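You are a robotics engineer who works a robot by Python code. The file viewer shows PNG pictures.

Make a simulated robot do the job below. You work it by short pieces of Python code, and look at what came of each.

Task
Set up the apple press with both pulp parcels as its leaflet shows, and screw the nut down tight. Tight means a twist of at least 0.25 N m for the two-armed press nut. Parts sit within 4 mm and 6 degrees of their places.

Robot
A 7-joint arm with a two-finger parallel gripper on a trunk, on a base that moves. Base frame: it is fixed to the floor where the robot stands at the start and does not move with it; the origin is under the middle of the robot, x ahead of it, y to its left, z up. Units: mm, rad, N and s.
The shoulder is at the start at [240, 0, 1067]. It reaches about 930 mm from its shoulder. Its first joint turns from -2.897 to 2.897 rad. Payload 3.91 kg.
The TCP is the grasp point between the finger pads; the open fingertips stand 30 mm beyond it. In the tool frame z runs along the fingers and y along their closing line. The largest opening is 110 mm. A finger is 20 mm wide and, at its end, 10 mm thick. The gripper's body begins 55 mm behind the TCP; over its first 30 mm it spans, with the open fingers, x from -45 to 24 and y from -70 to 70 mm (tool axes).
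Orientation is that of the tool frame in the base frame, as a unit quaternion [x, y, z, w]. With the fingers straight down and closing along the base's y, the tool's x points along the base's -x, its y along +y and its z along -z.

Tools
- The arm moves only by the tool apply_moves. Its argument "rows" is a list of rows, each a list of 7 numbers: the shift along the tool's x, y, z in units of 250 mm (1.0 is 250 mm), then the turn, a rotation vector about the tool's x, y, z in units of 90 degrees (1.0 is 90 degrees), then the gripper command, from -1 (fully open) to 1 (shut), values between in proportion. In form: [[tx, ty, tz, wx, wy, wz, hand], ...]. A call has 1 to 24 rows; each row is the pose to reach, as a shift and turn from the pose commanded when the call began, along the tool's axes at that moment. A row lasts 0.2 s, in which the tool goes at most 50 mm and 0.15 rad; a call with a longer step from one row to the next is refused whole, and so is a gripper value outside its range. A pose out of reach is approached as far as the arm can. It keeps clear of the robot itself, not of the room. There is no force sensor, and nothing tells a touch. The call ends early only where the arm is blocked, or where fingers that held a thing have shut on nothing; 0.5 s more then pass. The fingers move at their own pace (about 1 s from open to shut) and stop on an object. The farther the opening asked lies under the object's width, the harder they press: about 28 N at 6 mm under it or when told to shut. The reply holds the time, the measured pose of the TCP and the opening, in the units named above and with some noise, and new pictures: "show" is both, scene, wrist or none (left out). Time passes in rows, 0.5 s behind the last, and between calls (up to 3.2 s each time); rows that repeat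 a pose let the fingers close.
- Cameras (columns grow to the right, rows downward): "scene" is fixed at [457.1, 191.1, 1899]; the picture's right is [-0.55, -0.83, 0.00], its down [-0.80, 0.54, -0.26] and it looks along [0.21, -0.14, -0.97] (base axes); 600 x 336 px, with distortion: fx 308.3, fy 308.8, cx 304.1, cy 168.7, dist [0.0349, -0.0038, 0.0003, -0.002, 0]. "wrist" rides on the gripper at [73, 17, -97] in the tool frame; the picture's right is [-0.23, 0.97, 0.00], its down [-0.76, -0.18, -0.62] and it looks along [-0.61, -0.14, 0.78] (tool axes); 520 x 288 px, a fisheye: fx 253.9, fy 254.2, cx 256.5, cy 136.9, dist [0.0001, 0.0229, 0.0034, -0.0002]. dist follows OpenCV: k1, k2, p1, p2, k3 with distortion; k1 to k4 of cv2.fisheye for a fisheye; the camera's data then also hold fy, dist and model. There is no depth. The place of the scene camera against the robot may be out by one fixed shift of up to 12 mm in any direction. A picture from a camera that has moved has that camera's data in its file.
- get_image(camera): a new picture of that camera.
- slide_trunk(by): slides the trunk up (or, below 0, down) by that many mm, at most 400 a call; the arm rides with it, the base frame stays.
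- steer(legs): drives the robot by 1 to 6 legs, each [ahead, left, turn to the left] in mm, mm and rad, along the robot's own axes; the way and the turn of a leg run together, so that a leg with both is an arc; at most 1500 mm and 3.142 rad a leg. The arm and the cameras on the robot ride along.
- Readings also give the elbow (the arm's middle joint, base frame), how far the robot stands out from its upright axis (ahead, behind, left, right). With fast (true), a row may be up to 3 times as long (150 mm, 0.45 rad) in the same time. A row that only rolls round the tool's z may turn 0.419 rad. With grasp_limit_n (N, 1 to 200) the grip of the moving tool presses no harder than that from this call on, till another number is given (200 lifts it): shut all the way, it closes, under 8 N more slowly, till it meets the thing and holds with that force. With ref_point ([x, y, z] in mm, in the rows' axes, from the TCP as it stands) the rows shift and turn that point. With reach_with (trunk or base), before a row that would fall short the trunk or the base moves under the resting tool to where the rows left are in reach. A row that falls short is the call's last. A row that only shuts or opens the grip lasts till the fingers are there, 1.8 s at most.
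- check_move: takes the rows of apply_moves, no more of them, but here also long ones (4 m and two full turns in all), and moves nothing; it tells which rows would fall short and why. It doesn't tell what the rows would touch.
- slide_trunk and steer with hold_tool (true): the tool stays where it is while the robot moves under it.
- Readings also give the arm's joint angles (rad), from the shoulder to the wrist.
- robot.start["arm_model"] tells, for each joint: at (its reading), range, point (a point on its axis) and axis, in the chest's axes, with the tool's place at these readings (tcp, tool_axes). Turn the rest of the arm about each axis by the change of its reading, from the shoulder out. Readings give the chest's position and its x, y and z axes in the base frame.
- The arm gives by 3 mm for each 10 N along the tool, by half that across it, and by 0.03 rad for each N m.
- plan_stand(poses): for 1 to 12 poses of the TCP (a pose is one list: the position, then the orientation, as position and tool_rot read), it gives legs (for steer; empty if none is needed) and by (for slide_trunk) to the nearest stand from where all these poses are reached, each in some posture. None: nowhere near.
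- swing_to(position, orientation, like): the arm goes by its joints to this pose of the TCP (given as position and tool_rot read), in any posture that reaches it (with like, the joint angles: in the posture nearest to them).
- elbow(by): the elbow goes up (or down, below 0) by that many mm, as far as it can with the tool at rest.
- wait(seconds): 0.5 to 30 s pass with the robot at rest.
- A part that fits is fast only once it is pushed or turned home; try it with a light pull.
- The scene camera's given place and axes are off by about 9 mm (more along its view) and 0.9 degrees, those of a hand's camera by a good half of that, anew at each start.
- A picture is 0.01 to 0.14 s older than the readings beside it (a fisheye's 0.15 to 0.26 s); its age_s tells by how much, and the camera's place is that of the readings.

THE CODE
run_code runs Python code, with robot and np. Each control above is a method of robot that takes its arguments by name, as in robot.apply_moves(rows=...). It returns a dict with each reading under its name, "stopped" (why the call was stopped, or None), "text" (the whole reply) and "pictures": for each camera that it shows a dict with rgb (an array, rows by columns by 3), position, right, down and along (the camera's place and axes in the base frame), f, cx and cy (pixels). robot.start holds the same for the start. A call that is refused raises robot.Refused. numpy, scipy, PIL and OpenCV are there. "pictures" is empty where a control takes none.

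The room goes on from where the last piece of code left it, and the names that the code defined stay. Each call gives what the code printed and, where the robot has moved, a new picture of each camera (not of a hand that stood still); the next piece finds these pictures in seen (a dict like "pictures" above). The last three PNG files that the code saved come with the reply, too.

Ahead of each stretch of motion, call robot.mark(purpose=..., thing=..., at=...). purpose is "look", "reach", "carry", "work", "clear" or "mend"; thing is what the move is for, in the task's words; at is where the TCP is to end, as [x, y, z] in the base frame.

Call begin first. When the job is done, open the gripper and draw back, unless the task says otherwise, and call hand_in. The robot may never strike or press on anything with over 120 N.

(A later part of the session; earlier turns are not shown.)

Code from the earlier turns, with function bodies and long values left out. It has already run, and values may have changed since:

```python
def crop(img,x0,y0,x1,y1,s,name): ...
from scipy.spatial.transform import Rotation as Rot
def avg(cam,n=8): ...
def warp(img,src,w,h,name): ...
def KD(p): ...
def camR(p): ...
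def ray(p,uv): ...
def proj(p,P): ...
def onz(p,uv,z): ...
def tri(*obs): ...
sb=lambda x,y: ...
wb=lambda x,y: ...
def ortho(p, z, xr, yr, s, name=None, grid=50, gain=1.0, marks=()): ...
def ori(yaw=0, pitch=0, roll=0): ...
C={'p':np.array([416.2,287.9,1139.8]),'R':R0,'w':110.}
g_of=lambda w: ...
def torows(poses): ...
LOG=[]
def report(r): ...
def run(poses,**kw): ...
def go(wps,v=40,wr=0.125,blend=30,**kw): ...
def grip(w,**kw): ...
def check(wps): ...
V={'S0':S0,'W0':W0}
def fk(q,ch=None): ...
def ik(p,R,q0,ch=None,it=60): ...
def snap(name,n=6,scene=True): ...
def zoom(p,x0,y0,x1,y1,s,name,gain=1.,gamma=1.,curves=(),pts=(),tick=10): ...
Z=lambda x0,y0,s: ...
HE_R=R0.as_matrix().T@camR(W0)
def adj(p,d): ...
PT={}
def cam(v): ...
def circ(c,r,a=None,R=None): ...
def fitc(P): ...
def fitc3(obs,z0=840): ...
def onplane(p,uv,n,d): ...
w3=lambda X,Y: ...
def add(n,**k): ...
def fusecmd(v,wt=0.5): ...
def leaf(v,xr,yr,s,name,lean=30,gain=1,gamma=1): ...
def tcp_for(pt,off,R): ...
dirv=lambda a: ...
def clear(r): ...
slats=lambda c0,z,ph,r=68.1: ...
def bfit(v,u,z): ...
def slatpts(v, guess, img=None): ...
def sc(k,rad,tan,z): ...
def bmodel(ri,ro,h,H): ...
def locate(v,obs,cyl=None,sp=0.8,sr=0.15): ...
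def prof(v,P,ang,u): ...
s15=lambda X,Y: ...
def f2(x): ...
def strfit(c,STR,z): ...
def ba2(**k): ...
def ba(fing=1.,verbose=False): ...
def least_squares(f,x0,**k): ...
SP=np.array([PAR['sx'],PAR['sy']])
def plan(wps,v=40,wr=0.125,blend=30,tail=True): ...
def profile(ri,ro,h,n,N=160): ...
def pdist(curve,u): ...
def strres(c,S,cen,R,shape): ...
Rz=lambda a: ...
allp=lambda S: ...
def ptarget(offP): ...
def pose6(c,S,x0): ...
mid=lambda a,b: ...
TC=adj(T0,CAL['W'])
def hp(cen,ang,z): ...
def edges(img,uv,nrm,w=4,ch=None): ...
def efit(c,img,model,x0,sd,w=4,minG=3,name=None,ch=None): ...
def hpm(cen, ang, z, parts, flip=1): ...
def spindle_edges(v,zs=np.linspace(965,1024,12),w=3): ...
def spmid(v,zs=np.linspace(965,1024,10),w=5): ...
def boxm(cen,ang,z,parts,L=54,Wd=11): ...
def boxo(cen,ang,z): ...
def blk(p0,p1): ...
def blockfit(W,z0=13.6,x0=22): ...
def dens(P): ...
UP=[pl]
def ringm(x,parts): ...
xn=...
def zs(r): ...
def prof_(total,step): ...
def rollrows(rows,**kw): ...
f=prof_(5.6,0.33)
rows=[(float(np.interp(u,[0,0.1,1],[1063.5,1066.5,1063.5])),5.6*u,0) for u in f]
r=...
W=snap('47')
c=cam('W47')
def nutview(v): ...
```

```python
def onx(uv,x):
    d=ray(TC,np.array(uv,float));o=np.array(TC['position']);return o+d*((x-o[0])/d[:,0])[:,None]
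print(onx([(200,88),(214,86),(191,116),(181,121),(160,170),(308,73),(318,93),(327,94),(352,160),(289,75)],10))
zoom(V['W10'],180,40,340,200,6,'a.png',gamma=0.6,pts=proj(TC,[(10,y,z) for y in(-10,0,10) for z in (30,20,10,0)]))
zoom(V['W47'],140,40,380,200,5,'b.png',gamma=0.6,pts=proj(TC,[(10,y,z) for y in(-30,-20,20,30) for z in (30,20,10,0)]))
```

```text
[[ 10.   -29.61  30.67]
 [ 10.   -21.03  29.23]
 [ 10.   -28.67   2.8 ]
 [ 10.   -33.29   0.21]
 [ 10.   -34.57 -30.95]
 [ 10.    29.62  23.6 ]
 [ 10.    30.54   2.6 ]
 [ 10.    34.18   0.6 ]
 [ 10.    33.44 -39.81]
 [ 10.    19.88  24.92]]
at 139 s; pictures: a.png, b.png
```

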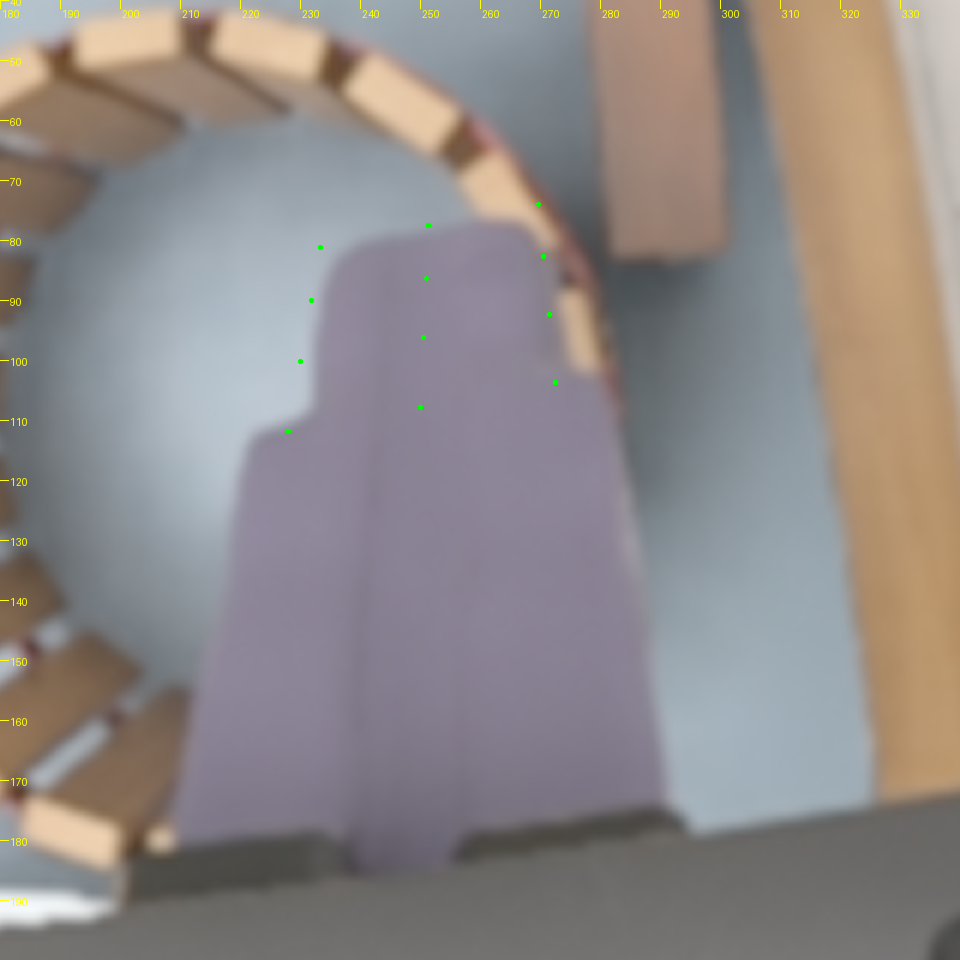

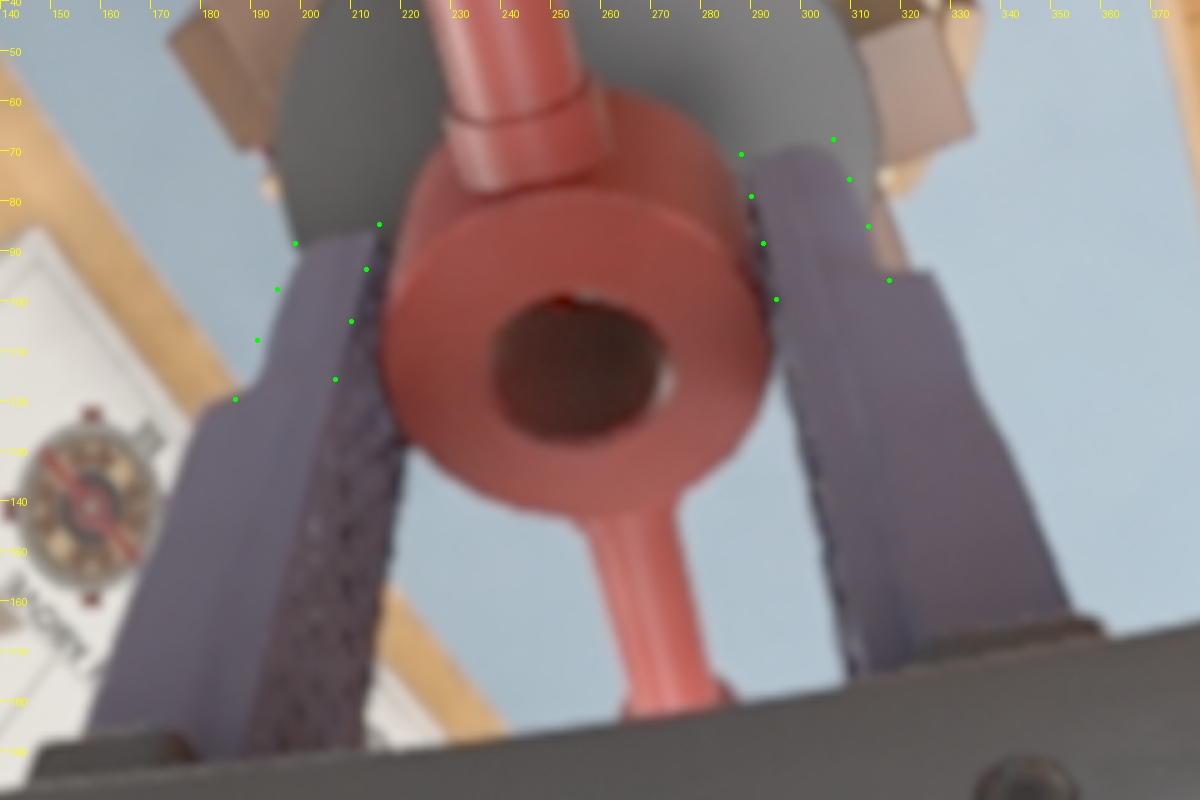

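```python
AX=np.array([706.6,-51.0]); YAW=-296.0
print('yaw check',np.degrees((C['R']*ori(YAW).inv()).as_rotvec()))
def peg(a,r,z): return np.r_[AX+r*np.array([np.cos(np.radians(a)),np.sin(np.radians(a))]),z]
R_=C['R']
ps=[(C['p'].copy(),R_,48),
    (peg(154,0,1073),R_,48),(peg(154,0,1090),R_,48),(peg(154,3,1100),ori(-294),48),
    (peg(154,16,1102),ori(-289),0),(peg(152,32,1101),ori(-283),0),(peg(146,44,1096),ori(-277),0),
    (peg(138,48,1085),ori(-272),0),(peg(130,48,1072),ori(-268),0),(peg(123,47,1064),ori(-266),0),(peg(120,47,1062),ori(-265),0)]
print(robot.check_move(rows=torows(ps))['text'])
robot.mark(purpose='reach',thing='arm of the two-armed press nut',at=[float(x) for x in ps[-1][0]])
run(ps); YAW=-265; snap('48'); fusecmd('W48')
```

```text
yaw check [0.   0.   0.14]
every row is in reach
t 142.4 pos [682.0, -9.0, 1062.1] err [-1.1  1.3  0.1] rot err(deg) [0.08 0.08 0.11] w 0.0 stopped None 
   q [1.051, 1.876, -1.485, 1.979, -1.257, 1.527, 2.414] elbow [440.8, -276.5, 1269.5] chest [140.2, 1.2, 1161.3]
cam [ 671.3  -83.4 1159.2] from cmd [ 672.53  -84.5  1159.  ]
at 142 s; pictures: scene, wrist
```

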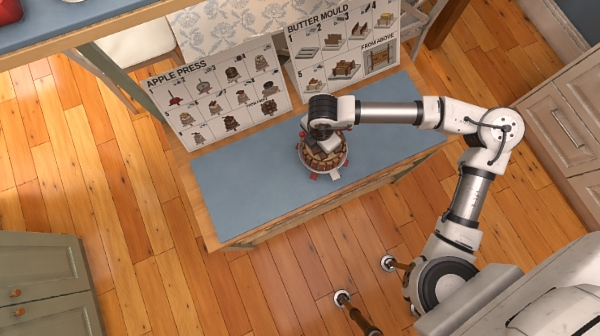

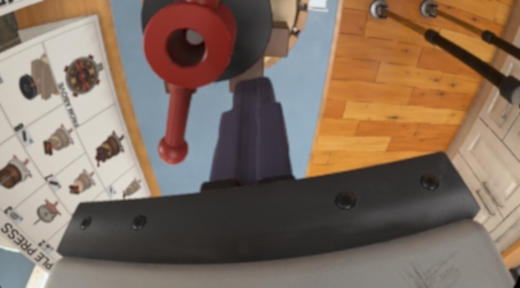

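```python
def nutover(v,zt,ang,box=(100,0,330,180),s=5,name='a.png',c=None,ctr=None):
    c=c or cam('W'+v);q=SP if ctr is None else ctr
    cv=[proj(c,circ([*q,1011.5],40)),proj(c,circ([*q,zt],19.7)),proj(c,circ([*q,zt],8.55)),proj(c,circ([*q,zt-28],19.7))]
    for sg in(1,-1):
        b=np.r_[q+sg*70*dirv(ang)[:2],zt-11.3];d=b-c['position'];d/=np.linalg.norm(d);e1=np.cross(d,[0,0,1]);e1/=np.linalg.norm(e1);e2=np.cross(d,e1)
        t=np.linspace(0,2*np.pi,40)[:,None];cv.append(proj(c,b+9.5*(np.cos(t)*e1+np.sin(t)*e2)))
    cv+=[proj(c,dens(boxo(k,80,1000))) for k in UP]
    zoom(V['W'+v],*box,s,name,gamma=0.7,curves=cv)
nutover('48',1057,64)
zoom(V['W48'],100,0,330,180,5,'b.png',gamma=0.6)
```

```text
at 142 s; pictures: a.png, b.png
```

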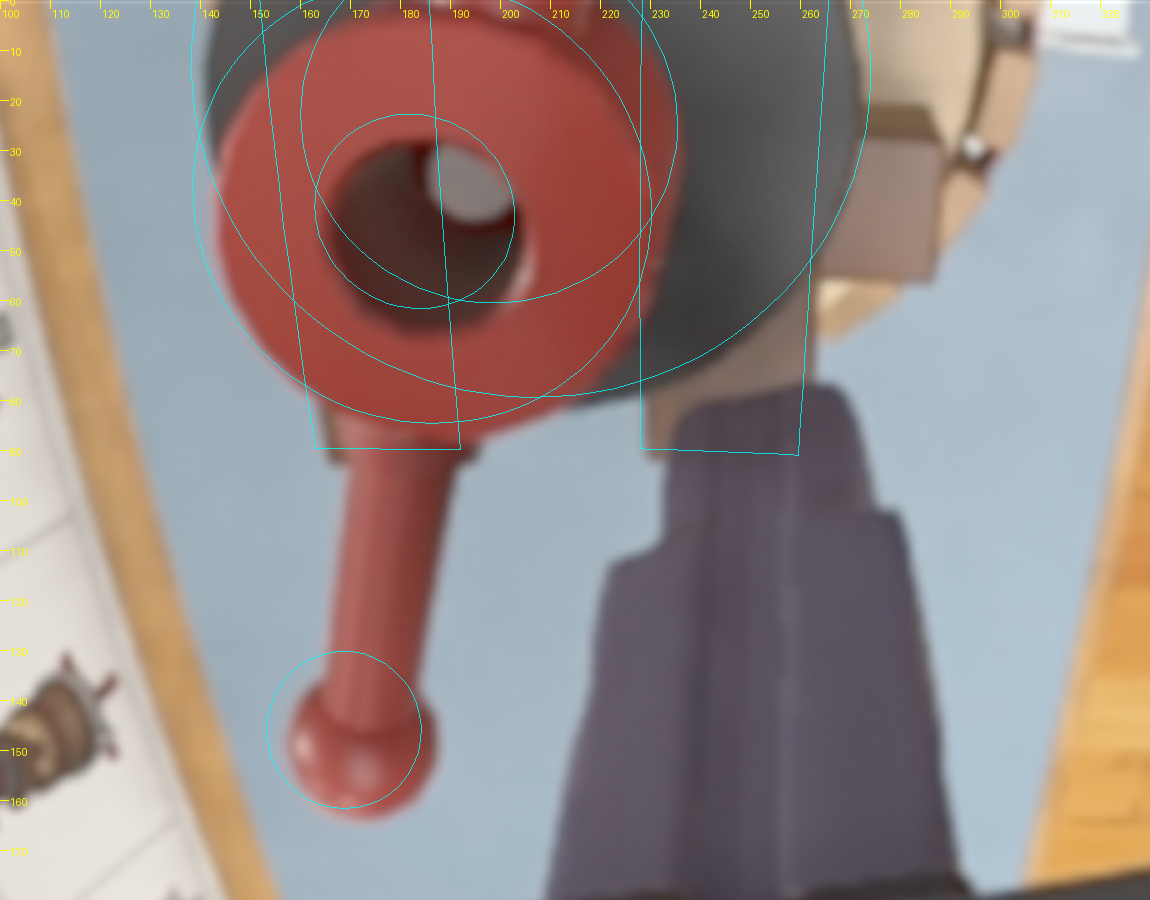

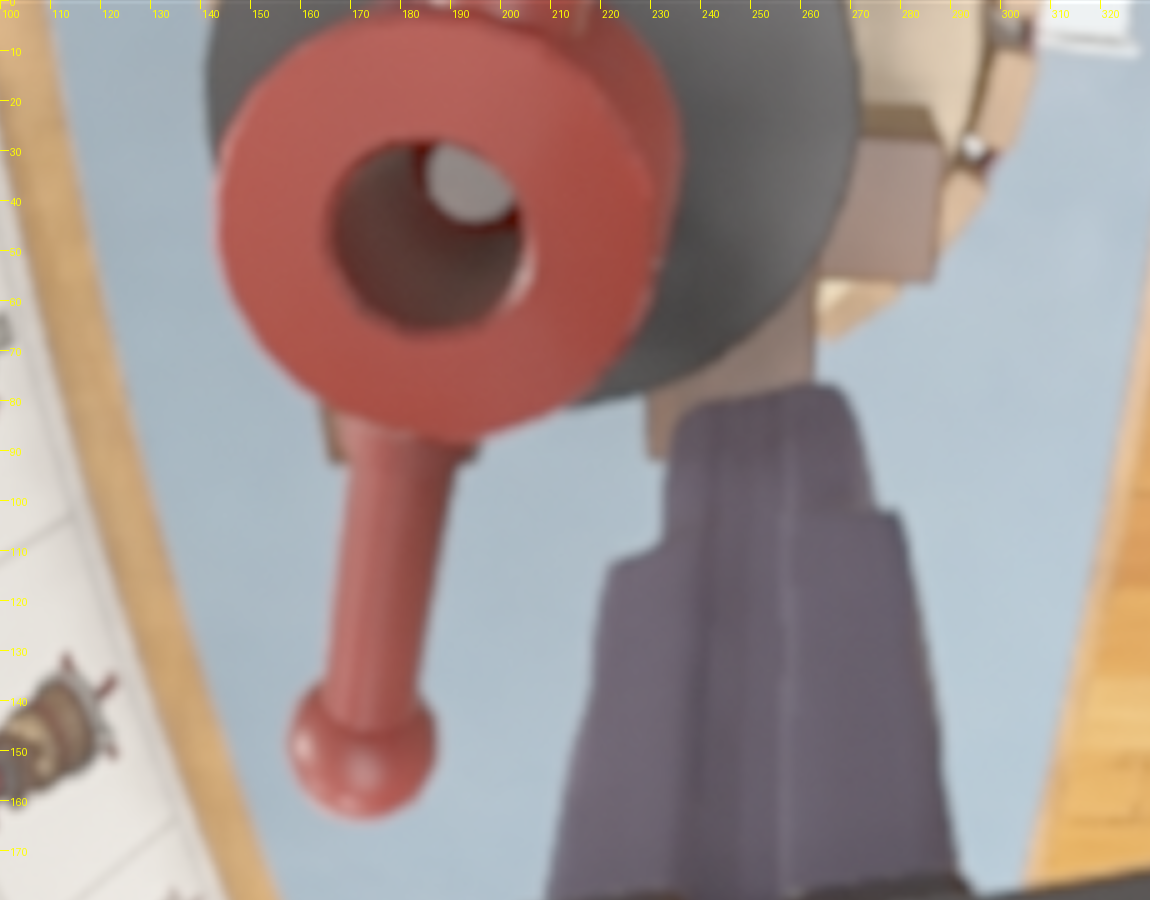

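```python
def crank(a0,da,z1,dyaw,step=33,ein=(0.35,0.5,0.6,0.8),eout=(0.1,0.35,0.7)):
    for n in range(len(ein)+len(eout),60):
        wt=np.ones(n);wt[:len(ein)]=ein;wt[-len(eout):]=eout[::-1]
        if wt.sum()*step>=da: break
    f=np.cumsum(wt)/wt.sum();sp=wt*da/wt.sum();wy=np.ones(n);wy[0]=0.5;wy[-2:]=(0.6,0.15);fy=np.cumsum(wy)/wy.sum();z0=C['p'][2]
    rr=47*(1+0.085*(sp/33)**2);rr[-1]=47
    return [(peg(a0-da*f[i],rr[i],z0+(z1-z0)*f[i]),ori(YAW+dyaw*fy[i]),0) for i in range(n)]
ps=crank(120,570,1055,150)
P_=np.array([C['p']]+[p[0] for p in ps]);print(len(ps),np.linalg.norm(np.diff(P_,axis=0),axis=1).max(),max((a[1].inv()*b[1]).magnitude() for a,b in zip(ps,ps[1:])))
t=robot.check_move(rows=torows(ps))['text'];print(t)
if 'every row' in t:
    robot.mark(purpose='work',thing='screw the two-armed press nut down',at=[float(x) for x in ps[-1][0]])
    run(ps); YAW+=150; PA=120-570; snap('49'); fusecmd('W49'); nutover('49',1051,PA-23)
    zoom(V['S49'],285,100,365,185,10,'b.png',curves=[proj(cam('S29'),boxo(q,80,1000)) for q in UP],pts=proj(cam('S29'),[PT[k] for k in PT if k[:3]=='leg']))
```

```text
21 28.730648838807934 0.13599968197358484
every row is in reach
t 146.9 pos [705.4, -98.0, 1054.6] err [-1.2  0.  -0.4] rot err(deg) [-0.25 -0.03  0.25] w 0.0 stopped None 
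   q [1.143, 1.665, -1.386, 1.866, -1.429, 1.721, -0.396] elbow [418.4, -311.4, 1202.4] chest [140.3, 1.1, 1161.3]
cam [ 752.1  -37.4 1151.5] from cmd [ 752.86  -39.02 1152.  ]
at 147 s; pictures: scene, wrist, a.png, b.png
```

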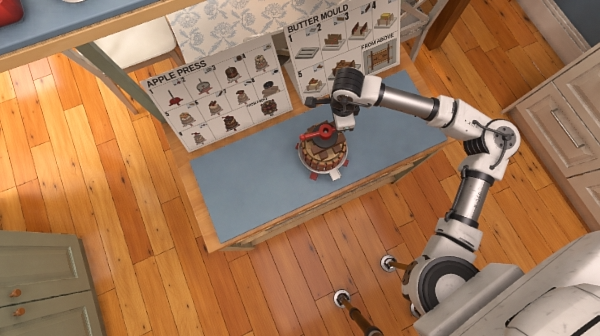

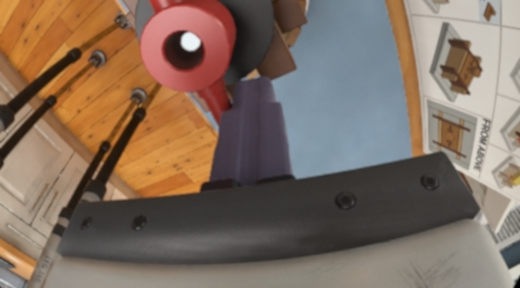

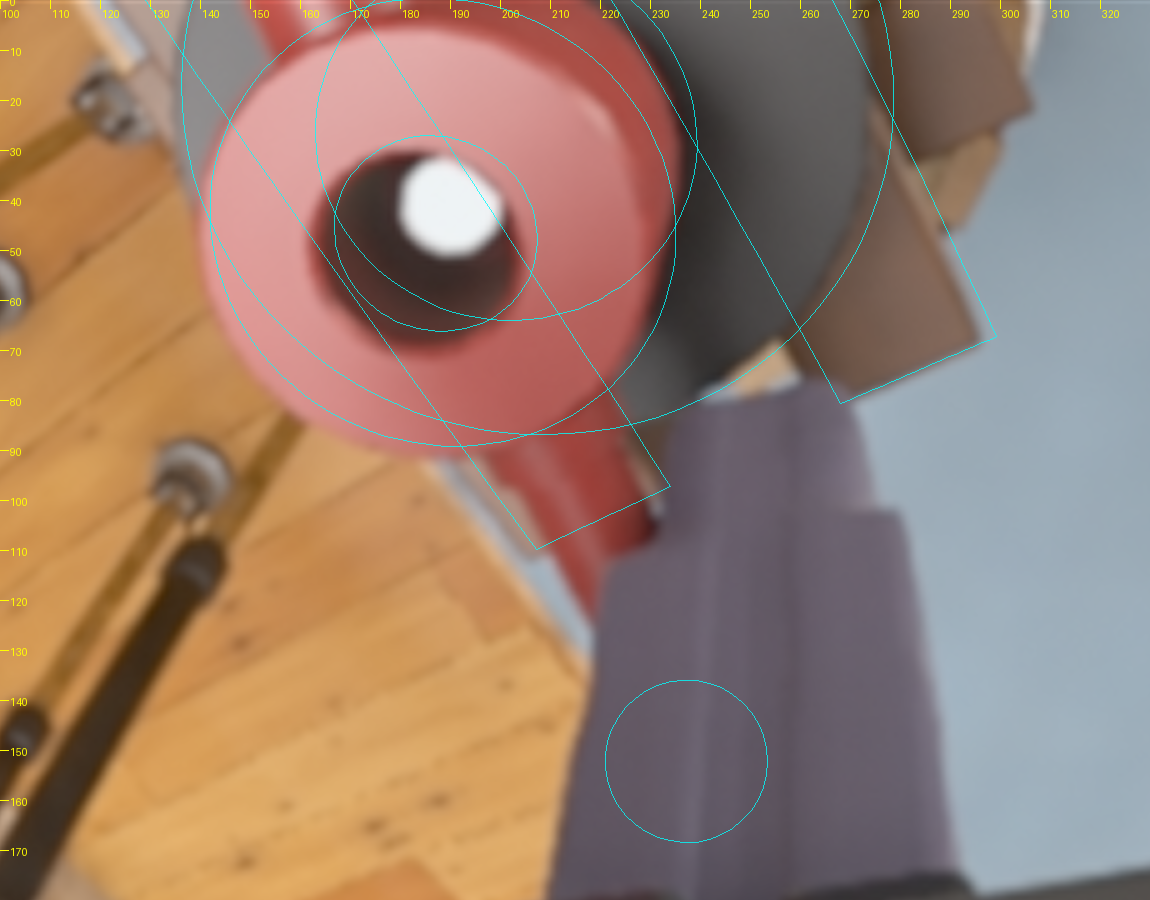

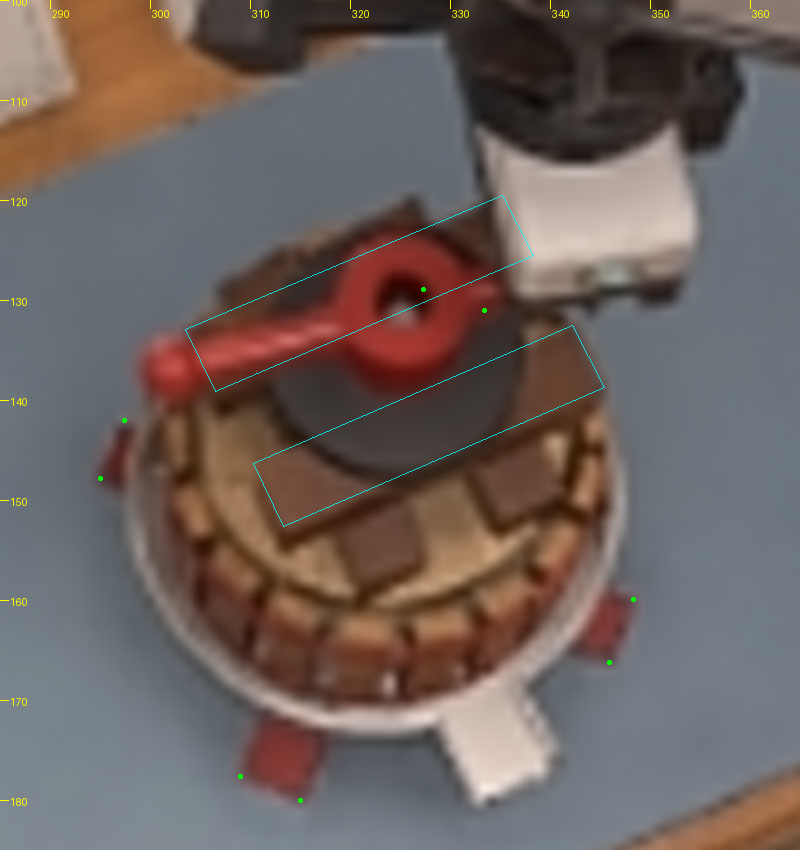

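```python
def meas(v,hub_px,tip_px,zt0,rhub=19.6):
    c=cam('W'+v);img=V['W'+v]['rgb'].astype(float)
    h=onz(c,[hub_px],zt0)[0];t=onz(c,[tip_px],1036.5)[0]
    aw=np.degrees(np.arctan2(*(h[:2]-c['position'][:2])[::-1]))
    xo,E1=efit(c,img,lambda x:ringm(x,[(rhub,0,aw-85,aw+85,60)]),h,[5,5,8],w=3)
    xh,E2=efit(c,img,lambda x:ringm(x,[(x[3],0,0,354,60)]),np.r_[h,8.5],[5,5,.01,2],w=3)
    xt,E3=efit(c,img,lambda x:ringm(x,[(x[3],0,aw-110,aw+110,40)]),np.r_[t,5],[5,5,.01,2],w=3)
    o=c['position'];dh=np.linalg.norm(xh[:2]-o[:2])/(o[2]-xh[2]);dt=np.linalg.norm(xt[:2]-o[:2])
    print(v,'top by scale',round(xo[2],1),'by parallax',round(o[2]-dt/dh,1),'hole r',xh[3],'tip r',xt[3],'tip',xt[:2])
    return np.r_[E1,E2,E3]
E=meas('48',(185,47),(194,34),1057);zoom(V['W48'],120,0,260,110,7,'a.png',gamma=0.7,pts=E)
E=meas('49',(183,50),(190,41),1051);zoom(V['W49'],120,0,260,110,7,'b.png',gamma=0.7,pts=E)
```

```text
efit [ 705.76  -48.73 1055.61] n 60 rms px 0.37
efit [ 706.02  -48.97 1057.      8.62] n 60 rms px 0.38
efit [ 706.63  -47.93 1036.5     4.37] n 40 rms px 0.09
48 top by scale 1055.6 by parallax 1054.5 hole r 8.624313936049676 tip r 4.367268810574494 tip [706.63 -47.93]
efit [ 701.14  -51.87 1046.43] n 60 rms px 0.39
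efit [ 703.7   -51.13 1051.      8.97] n 60 rms px 0.56
efit [ 703.11  -51.42 1036.5     4.7 ] n 40 rms px 0.03
49 top by scale 1046.4 by parallax 1049.6 hole r 8.9691998119184 tip r 4.697539190132384 tip [703.11 -51.42]
at 147 s; pictures: a.png, b.png
```

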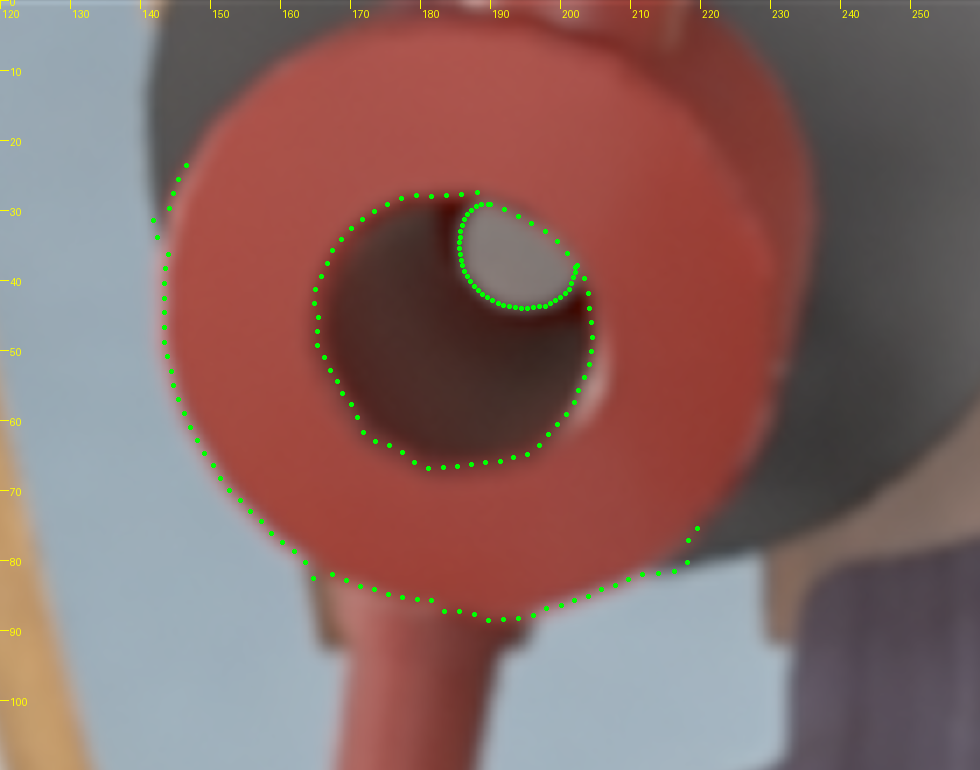

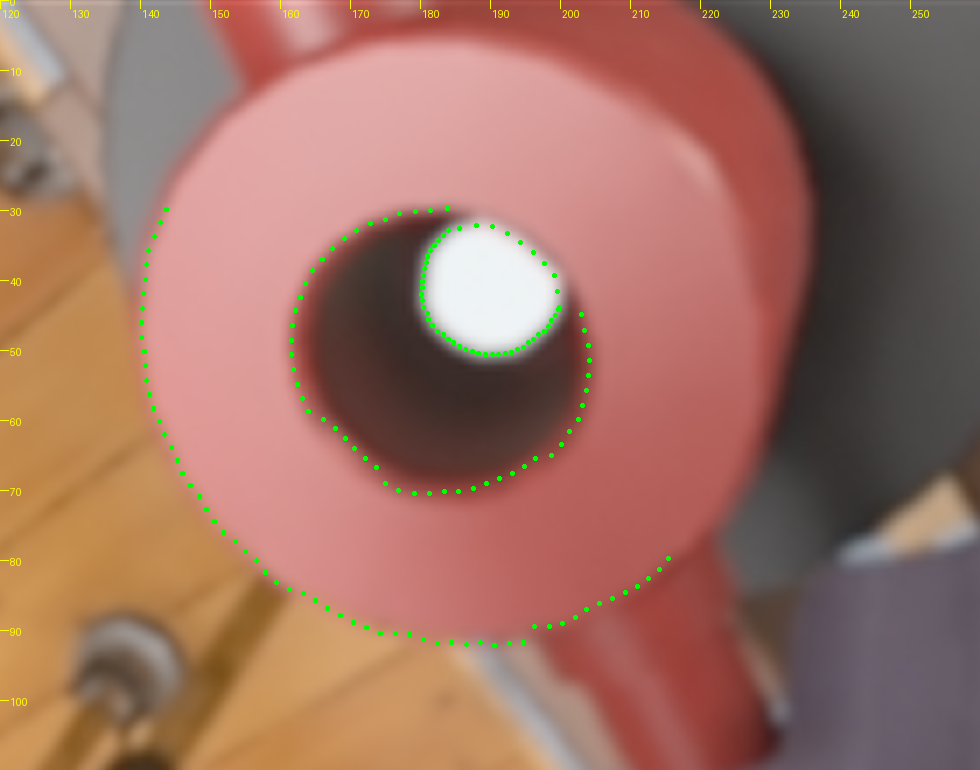

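```python
def meas(v,hub_px,tip_px,zt0,tspan=100):
    c=cam('W'+v);img=V['W'+v]['rgb'].astype(float);lin=(img/255)**1.0*255
    h=onz(c,[hub_px],zt0)[0];t=onz(c,[tip_px],1036.5)[0];o=c['position']
    aw=np.degrees(np.arctan2(*(h[:2]-o[:2])[::-1]))
    xo,E1=efit(c,lin,lambda x:ringm(x,[(x[3],0,0,357,120)]),np.r_[h,19.5],[5,5,.01,2],w=3,minG=2)
    xt,E3=efit(c,lin,lambda x:ringm(x,[(x[3],0,aw-tspan,aw+tspan,40)]),np.r_[t,4.5],[5,5,.01,2],w=3)
    dh=np.linalg.norm(xo[:2]-o[:2])/(o[2]-xo[2]);dt=np.linalg.norm(xt[:2]-o[:2])
    zp=o[2]-dt/dh
    print(v,'top by scale(19.5)',round(o[2]-(o[2]-zt0)*19.5/xo[3],1),'by parallax',round(zp,1),'side',np.cross(np.r_[(xo[:2]-o[:2])/np.linalg.norm(xo[:2]-o[:2]),0],np.r_[xt[:2]-o[:2],0])[2])
    return np.r_[E1,E3],[proj(c,circ(xo[:3],xo[3])),proj(c,circ(xt[:3],xt[3])),proj(c,circ(xo[:3],8.7))]
E,cv=meas('48',(185,46),(194,34),1057);zoom(V['W48'],120,0,260,110,7,'a.png',gamma=0.7,pts=E,curves=cv)
E,cv=meas('49',(183,49),(190,41),1051);zoom(V['W49'],120,0,260,110,7,'b.png',gamma=0.7,pts=E,curves=cv)
```

```text
efit [ 705.55  -49.   1057.     19.12] n 117 rms px 0.46
efit [ 706.56  -48.   1036.5     4.43] n 40 rms px 0.06
48 top by scale(19.5) 1055.1 by parallax 1053.9 side 0.07827977511576378
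efit [ 703.84  -51.59 1051.     19.19] n 120 rms px 0.38
efit [ 703.04  -51.42 1036.5     4.65] n 40 rms px 0.03
49 top by scale(19.5) 1049.4 by parallax 1049.4 side -0.34129650053905536
at 147 s; pictures: a.png, b.png
```

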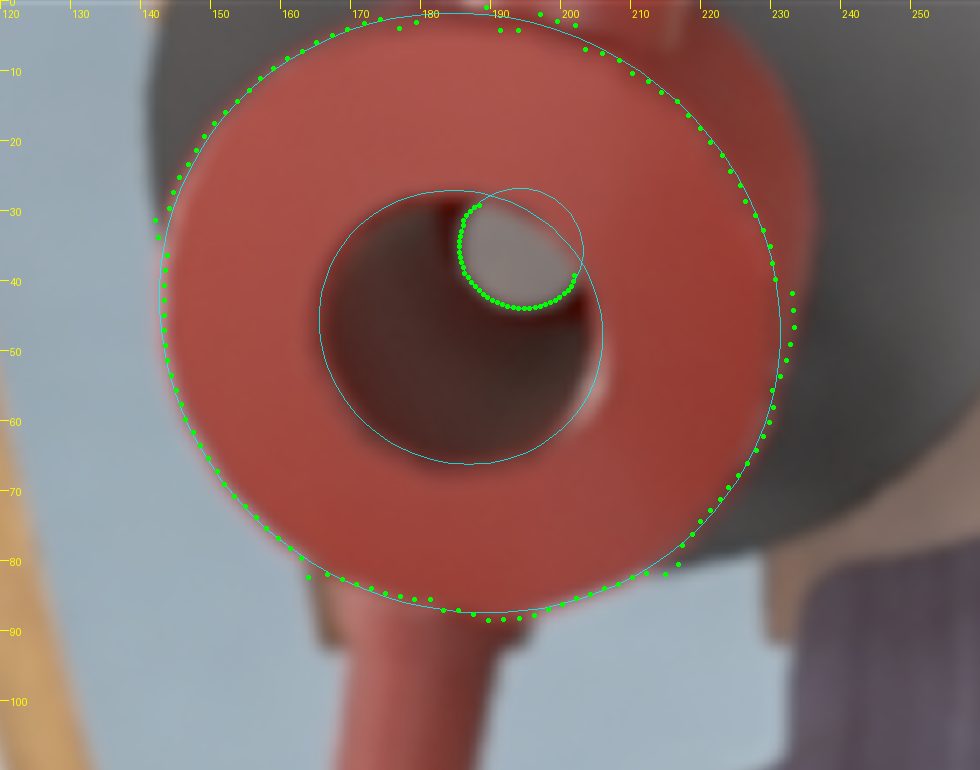

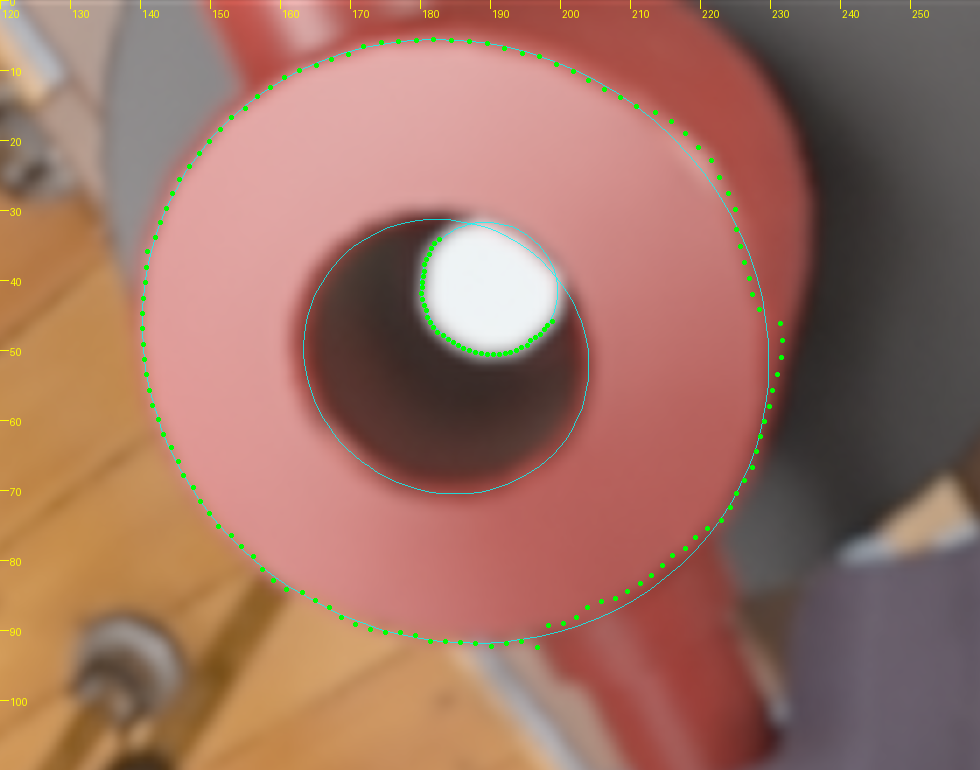

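```python
ps=crank(PA,585,1050,135,ein=(0.35,0.65,0.9))
P_=np.array([C['p']]+[p[0] for p in ps]);print(len(ps),np.linalg.norm(np.diff(P_,axis=0),axis=1).max(),max((a[1].inv()*b[1]).magnitude() for a,b in zip(ps,ps[1:])))
t=robot.check_move(rows=torows(ps))['text'];print(t)
if 'every row' in t:
    robot.mark(purpose='work',thing='screw the two-armed press nut down',at=[float(x) for x in ps[-1][0]])
    r=run(ps); YAW+=135; PA-=585; zs(r); snap('50'); fusecmd('W50'); nutover('50',1044,PA-21)
    zoom(V['S50'],285,100,365,185,10,'b.png',curves=[proj(cam('S29'),boxo(q,80,1000)) for q in UP],pts=proj(cam('S29'),[PT[k] for k in PT if k[:3]=='leg']))
```

```text
21 28.385154315533434 0.12239971377622595
every row is in reach
t 151.5 pos [739.6, -18.0, 1049.7] err [-0.23 -0.23 -0.3 ] rot err(deg) [-0.11 -0.02  0.04] w 0.0 stopped None 
   q [0.932, 1.679, -1.415, 1.78, -1.433, 1.7, -2.627] elbow [479.2, -266.0, 1204.0] chest [140.6, -0.0, 1159.9]
z cmd 1050.0 read 1049.7 cam 1050.7 fk 1050.3 | yaw err [0.04 0.08 0.1 ] ["joints allow a turn about the tool's z of: [5.76, -0.349]"]
cam [ 664.   -25.2 1147.7] from cmd [ 665.42  -26.76 1147.  ]
at 152 s; pictures: scene, wrist, a.png, b.png
```

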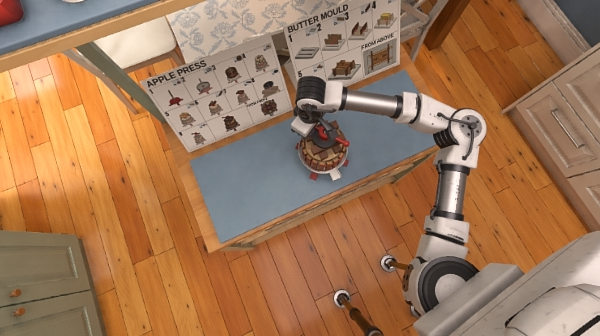

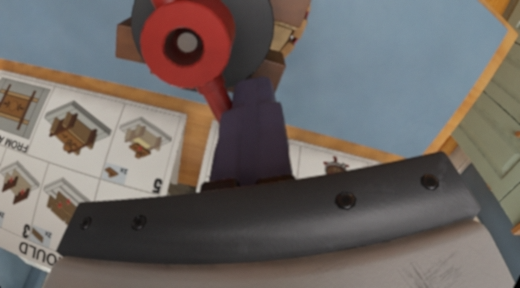

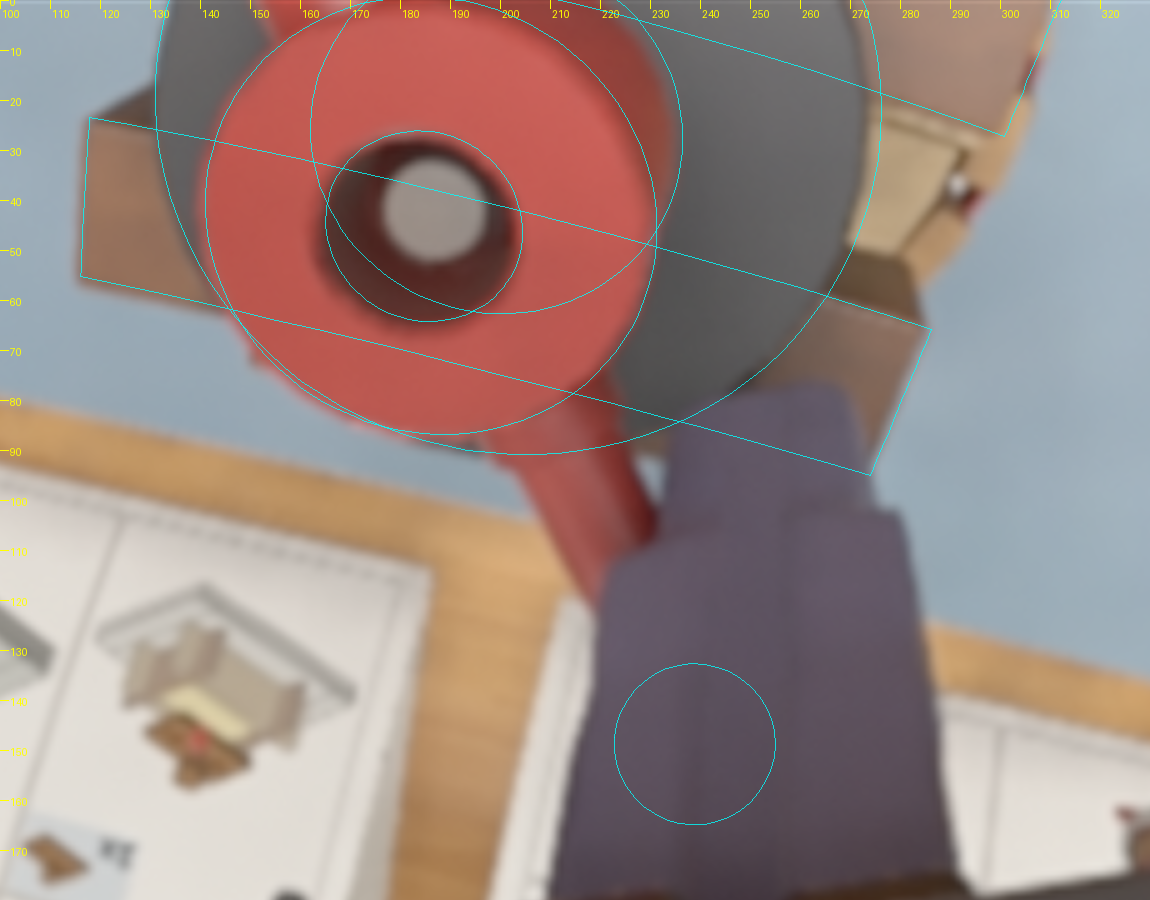

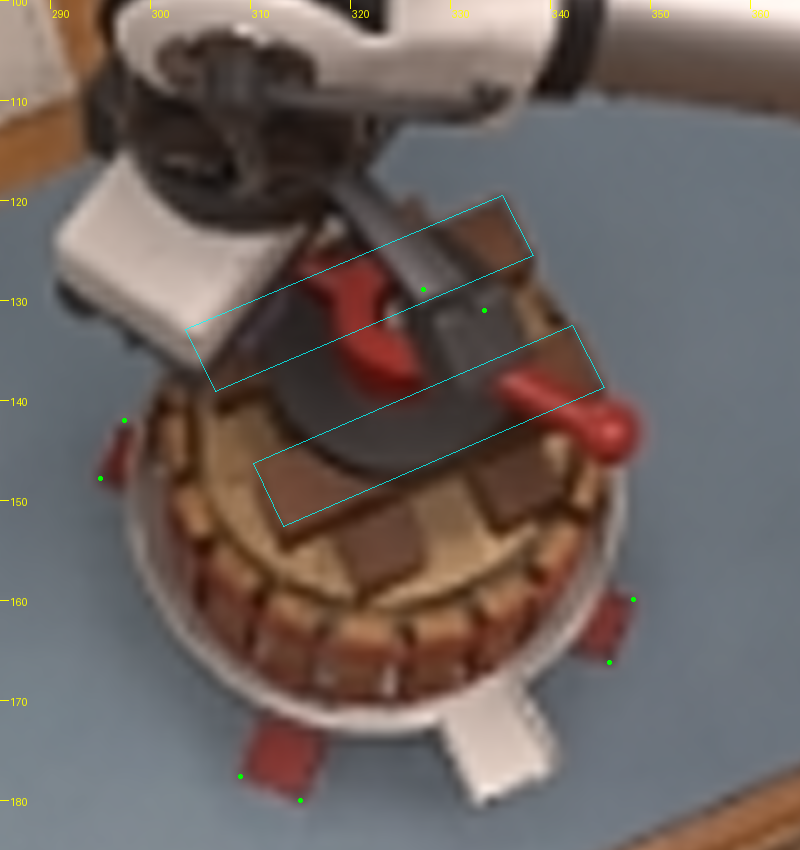

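```python
E,cv=meas('50',(183,47),(187,42),1044,tspan=175);zoom(V['W50'],120,0,280,110,7,'a.png',gamma=0.7,pts=E,curves=cv)
def meas2(v,hub_px,zt0,tipxy):
    c=cam('W'+v);img=V['W'+v]['rgb'].astype(float);o=c['position'];h=onz(c,[hub_px],zt0)[0];aw=np.degrees(np.arctan2(*(h[:2]-o[:2])[::-1]))
    red=np.array([1,-0.5,-0.5])
    # far top arc and near bottom arc about the tip's axis
    out=[]
    for rr in (19.3,19.6,20):
        xa,E1=efit(c,img,lambda x:ringm(np.r_[tipxy,x[0]],[(rr,0,aw-60,aw+50,40)]),np.r_[zt0],[8],w=4,ch=red)
        xb,E2=efit(c,img,lambda x:ringm(np.r_[tipxy,x[0]],[(rr,0,aw+180-70,aw+180+10,30)]),np.r_[zt0-28],[8],w=4,ch=red)
        out.append((rr,xa[0],xb[0]))
    print(v,np.round(out,1));return np.r_[E1,E2]
import io,contextlib
for v,hp_,z_,t_ in (('48',(185,46),1055,(706.56,-48.0)),('49',(183,49),1050,(703.04,-51.42))):
    b=io.StringIO()
    with contextlib.redirect_stdout(b): meas2(v,hp_,z_,np.array(t_))
    print(b.getvalue().split('\n',6)[-1])
c=cam('W50');xt,_=efit(c,V['W50']['rgb'].astype(float),lambda x:ringm(x,[(x[3],0,0,350,36)]),np.r_[onz(c,[(187,42)],1036.5)[0],4.5],[5,5,.01,2],w=3)
E=meas2('50',(183,47),1044,xt[:2]);zoom(V['W50'],120,0,280,110,7,'b.png',gamma=0.7,pts=E)
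b=onz(cam('S29'),[(345.6,143)],1032.5)[0];print('ball',b,np.linalg.norm(b[:2]-SP),np.degrees(np.arctan2(*(b[:2]-SP)[::-1])))
```

```text
efit [ 706.69  -51.86 1044.     19.61] n 111 rms px 0.38
efit [ 707.24  -52.13 1036.5     4.65] n 40 rms px 0.02
50 top by scale(19.5) 1044.5 by parallax 1042.7 side 0.09310906087472404
48 [[  19.3 1054.8 1025.6]
 [  19.6 1054.3 1027.4]
 [  20.  1053.6 1029.8]]

49 [[  19.3 1049.8 1017.7]
 [  19.6 1049.3 1019.3]
 [  20.  1048.7 1021.7]]

efit [ 707.25  -52.14 1036.5     4.65] n 36 rms px 0.03
efit [1043.75] n 40 rms px 0.41
efit [1013.03] n 25 rms px 0.41
efit [1043.25] n 40 rms px 0.38
efit [1014.82] n 25 rms px 0.37
efit [1042.58] n 40 rms px 0.37
efit [1017.23] n 25 rms px 0.02
50 [[  19.3 1043.7 1013. ]
 [  19.6 1043.3 1014.8]
 [  20.  1042.6 1017.2]]
ball [ 644.03  -80.91 1032.5 ] 68.96514378553088 -154.4787189440721
at 152 s; pictures: a.png, b.png
```

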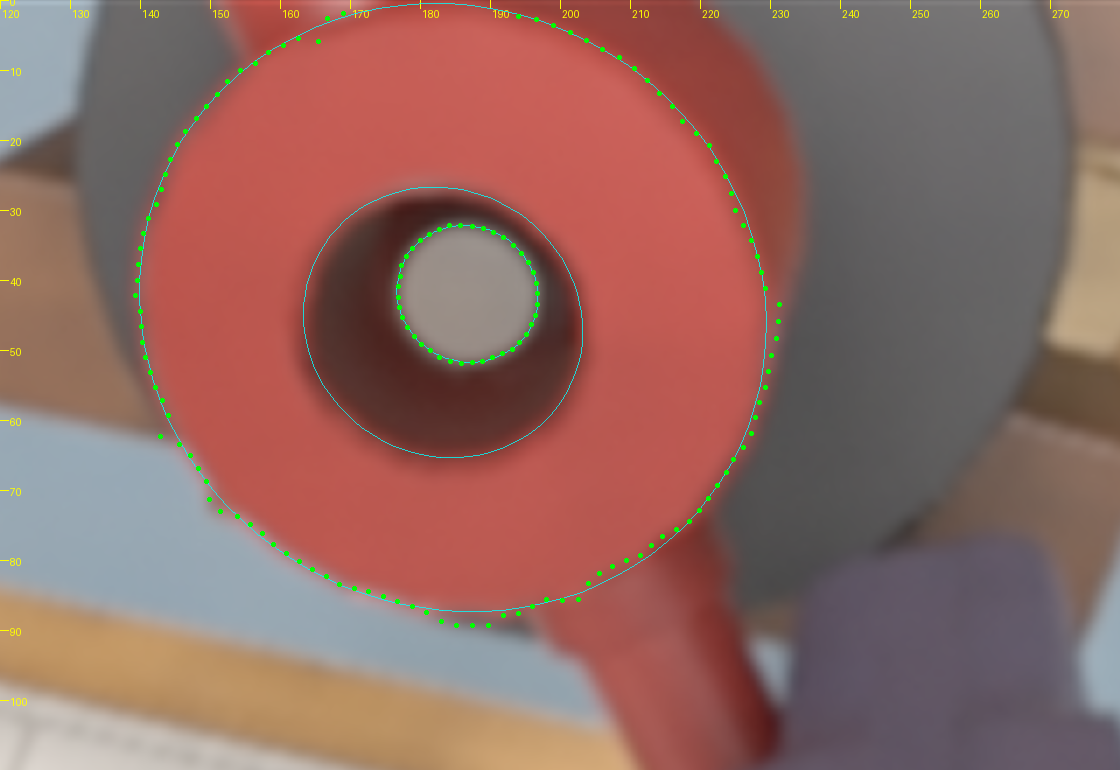

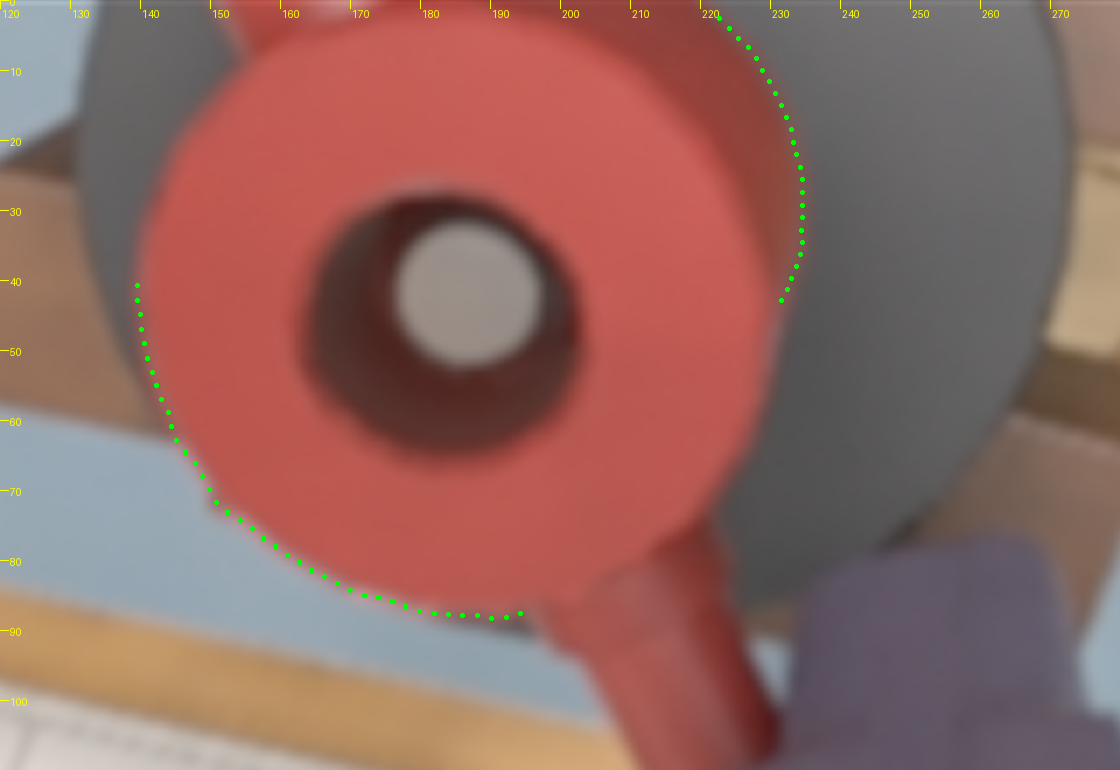

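```python
ps=crank(PA,207,1048.5,6,ein=(0.35,0.7),eout=(0.3,0.7))
a1=PA-207
ps+=[(peg(a1+2,47,1054),ori(27),0),(peg(a1+5,47,1070),ori(28),0),(peg(a1+6,43,1083),ori(28),54),(peg(a1+6,31,1089),ori(28),54),(peg(a1+6,16,1090),ori(28),54),
     (peg(a1+6,5,1088),ori(28),54),(peg(0,0,1084),ori(28),54),(peg(0,0,1076),ori(28),54),(peg(0,0,1063),ori(28),54),(peg(0,0,1054.5),ori(28),54),(peg(0,0,1052.5),ori(28),54)]
P_=np.array([C['p']]+[p[0] for p in ps]);print(len(ps),np.linalg.norm(np.diff(P_,axis=0),axis=1).max())
t=robot.check_move(rows=torows(ps))['text'];print(t)
if 'every row' in t:
    robot.mark(purpose='work',thing='screw the two-armed press nut down, then take it by its hub',at=[float(x) for x in ps[-1][0]])
    r=run(ps); YAW=28; PA=a1; zs(r); snap('51'); fusecmd('W51'); nutover('51',1041.5,-2,box=(130,0,400,190),s=4)
    zoom(V['S51'],285,100,365,185,10,'b.png',curves=[proj(cam('S29'),boxo(q,80,1000)) for q in UP],pts=proj(cam('S29'),[PT[k] for k in PT if k[:3]=='leg']))
```

```text
20 25.42679913619497
every row is in reach
t 155.9 pos [705.5, -51.0, 1052.2] err [-1.1  0.  -0.3] rot err(deg) [-0.11 -0.03 -0.12] w 53.7 stopped None 
   q [1.061, 1.674, -1.395, 1.89, -1.417, 1.707, -2.779] elbow [446.2, -297.3, 1205.4] chest [140.6, -0.2, 1159.9]
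z cmd 1052.5 read 1052.2 cam 1052.9 fk 1051.3 | yaw err [-0.12 -0.08 -0.16] ["joints allow a turn about the tool's z of: [5.934, -0.175]"]
cam [ 633.2  -68.9 1149.9] from cmd [ 634.16  -70.26 1149.5 ]
at 156 s; pictures: scene, wrist, a.png, b.png
```

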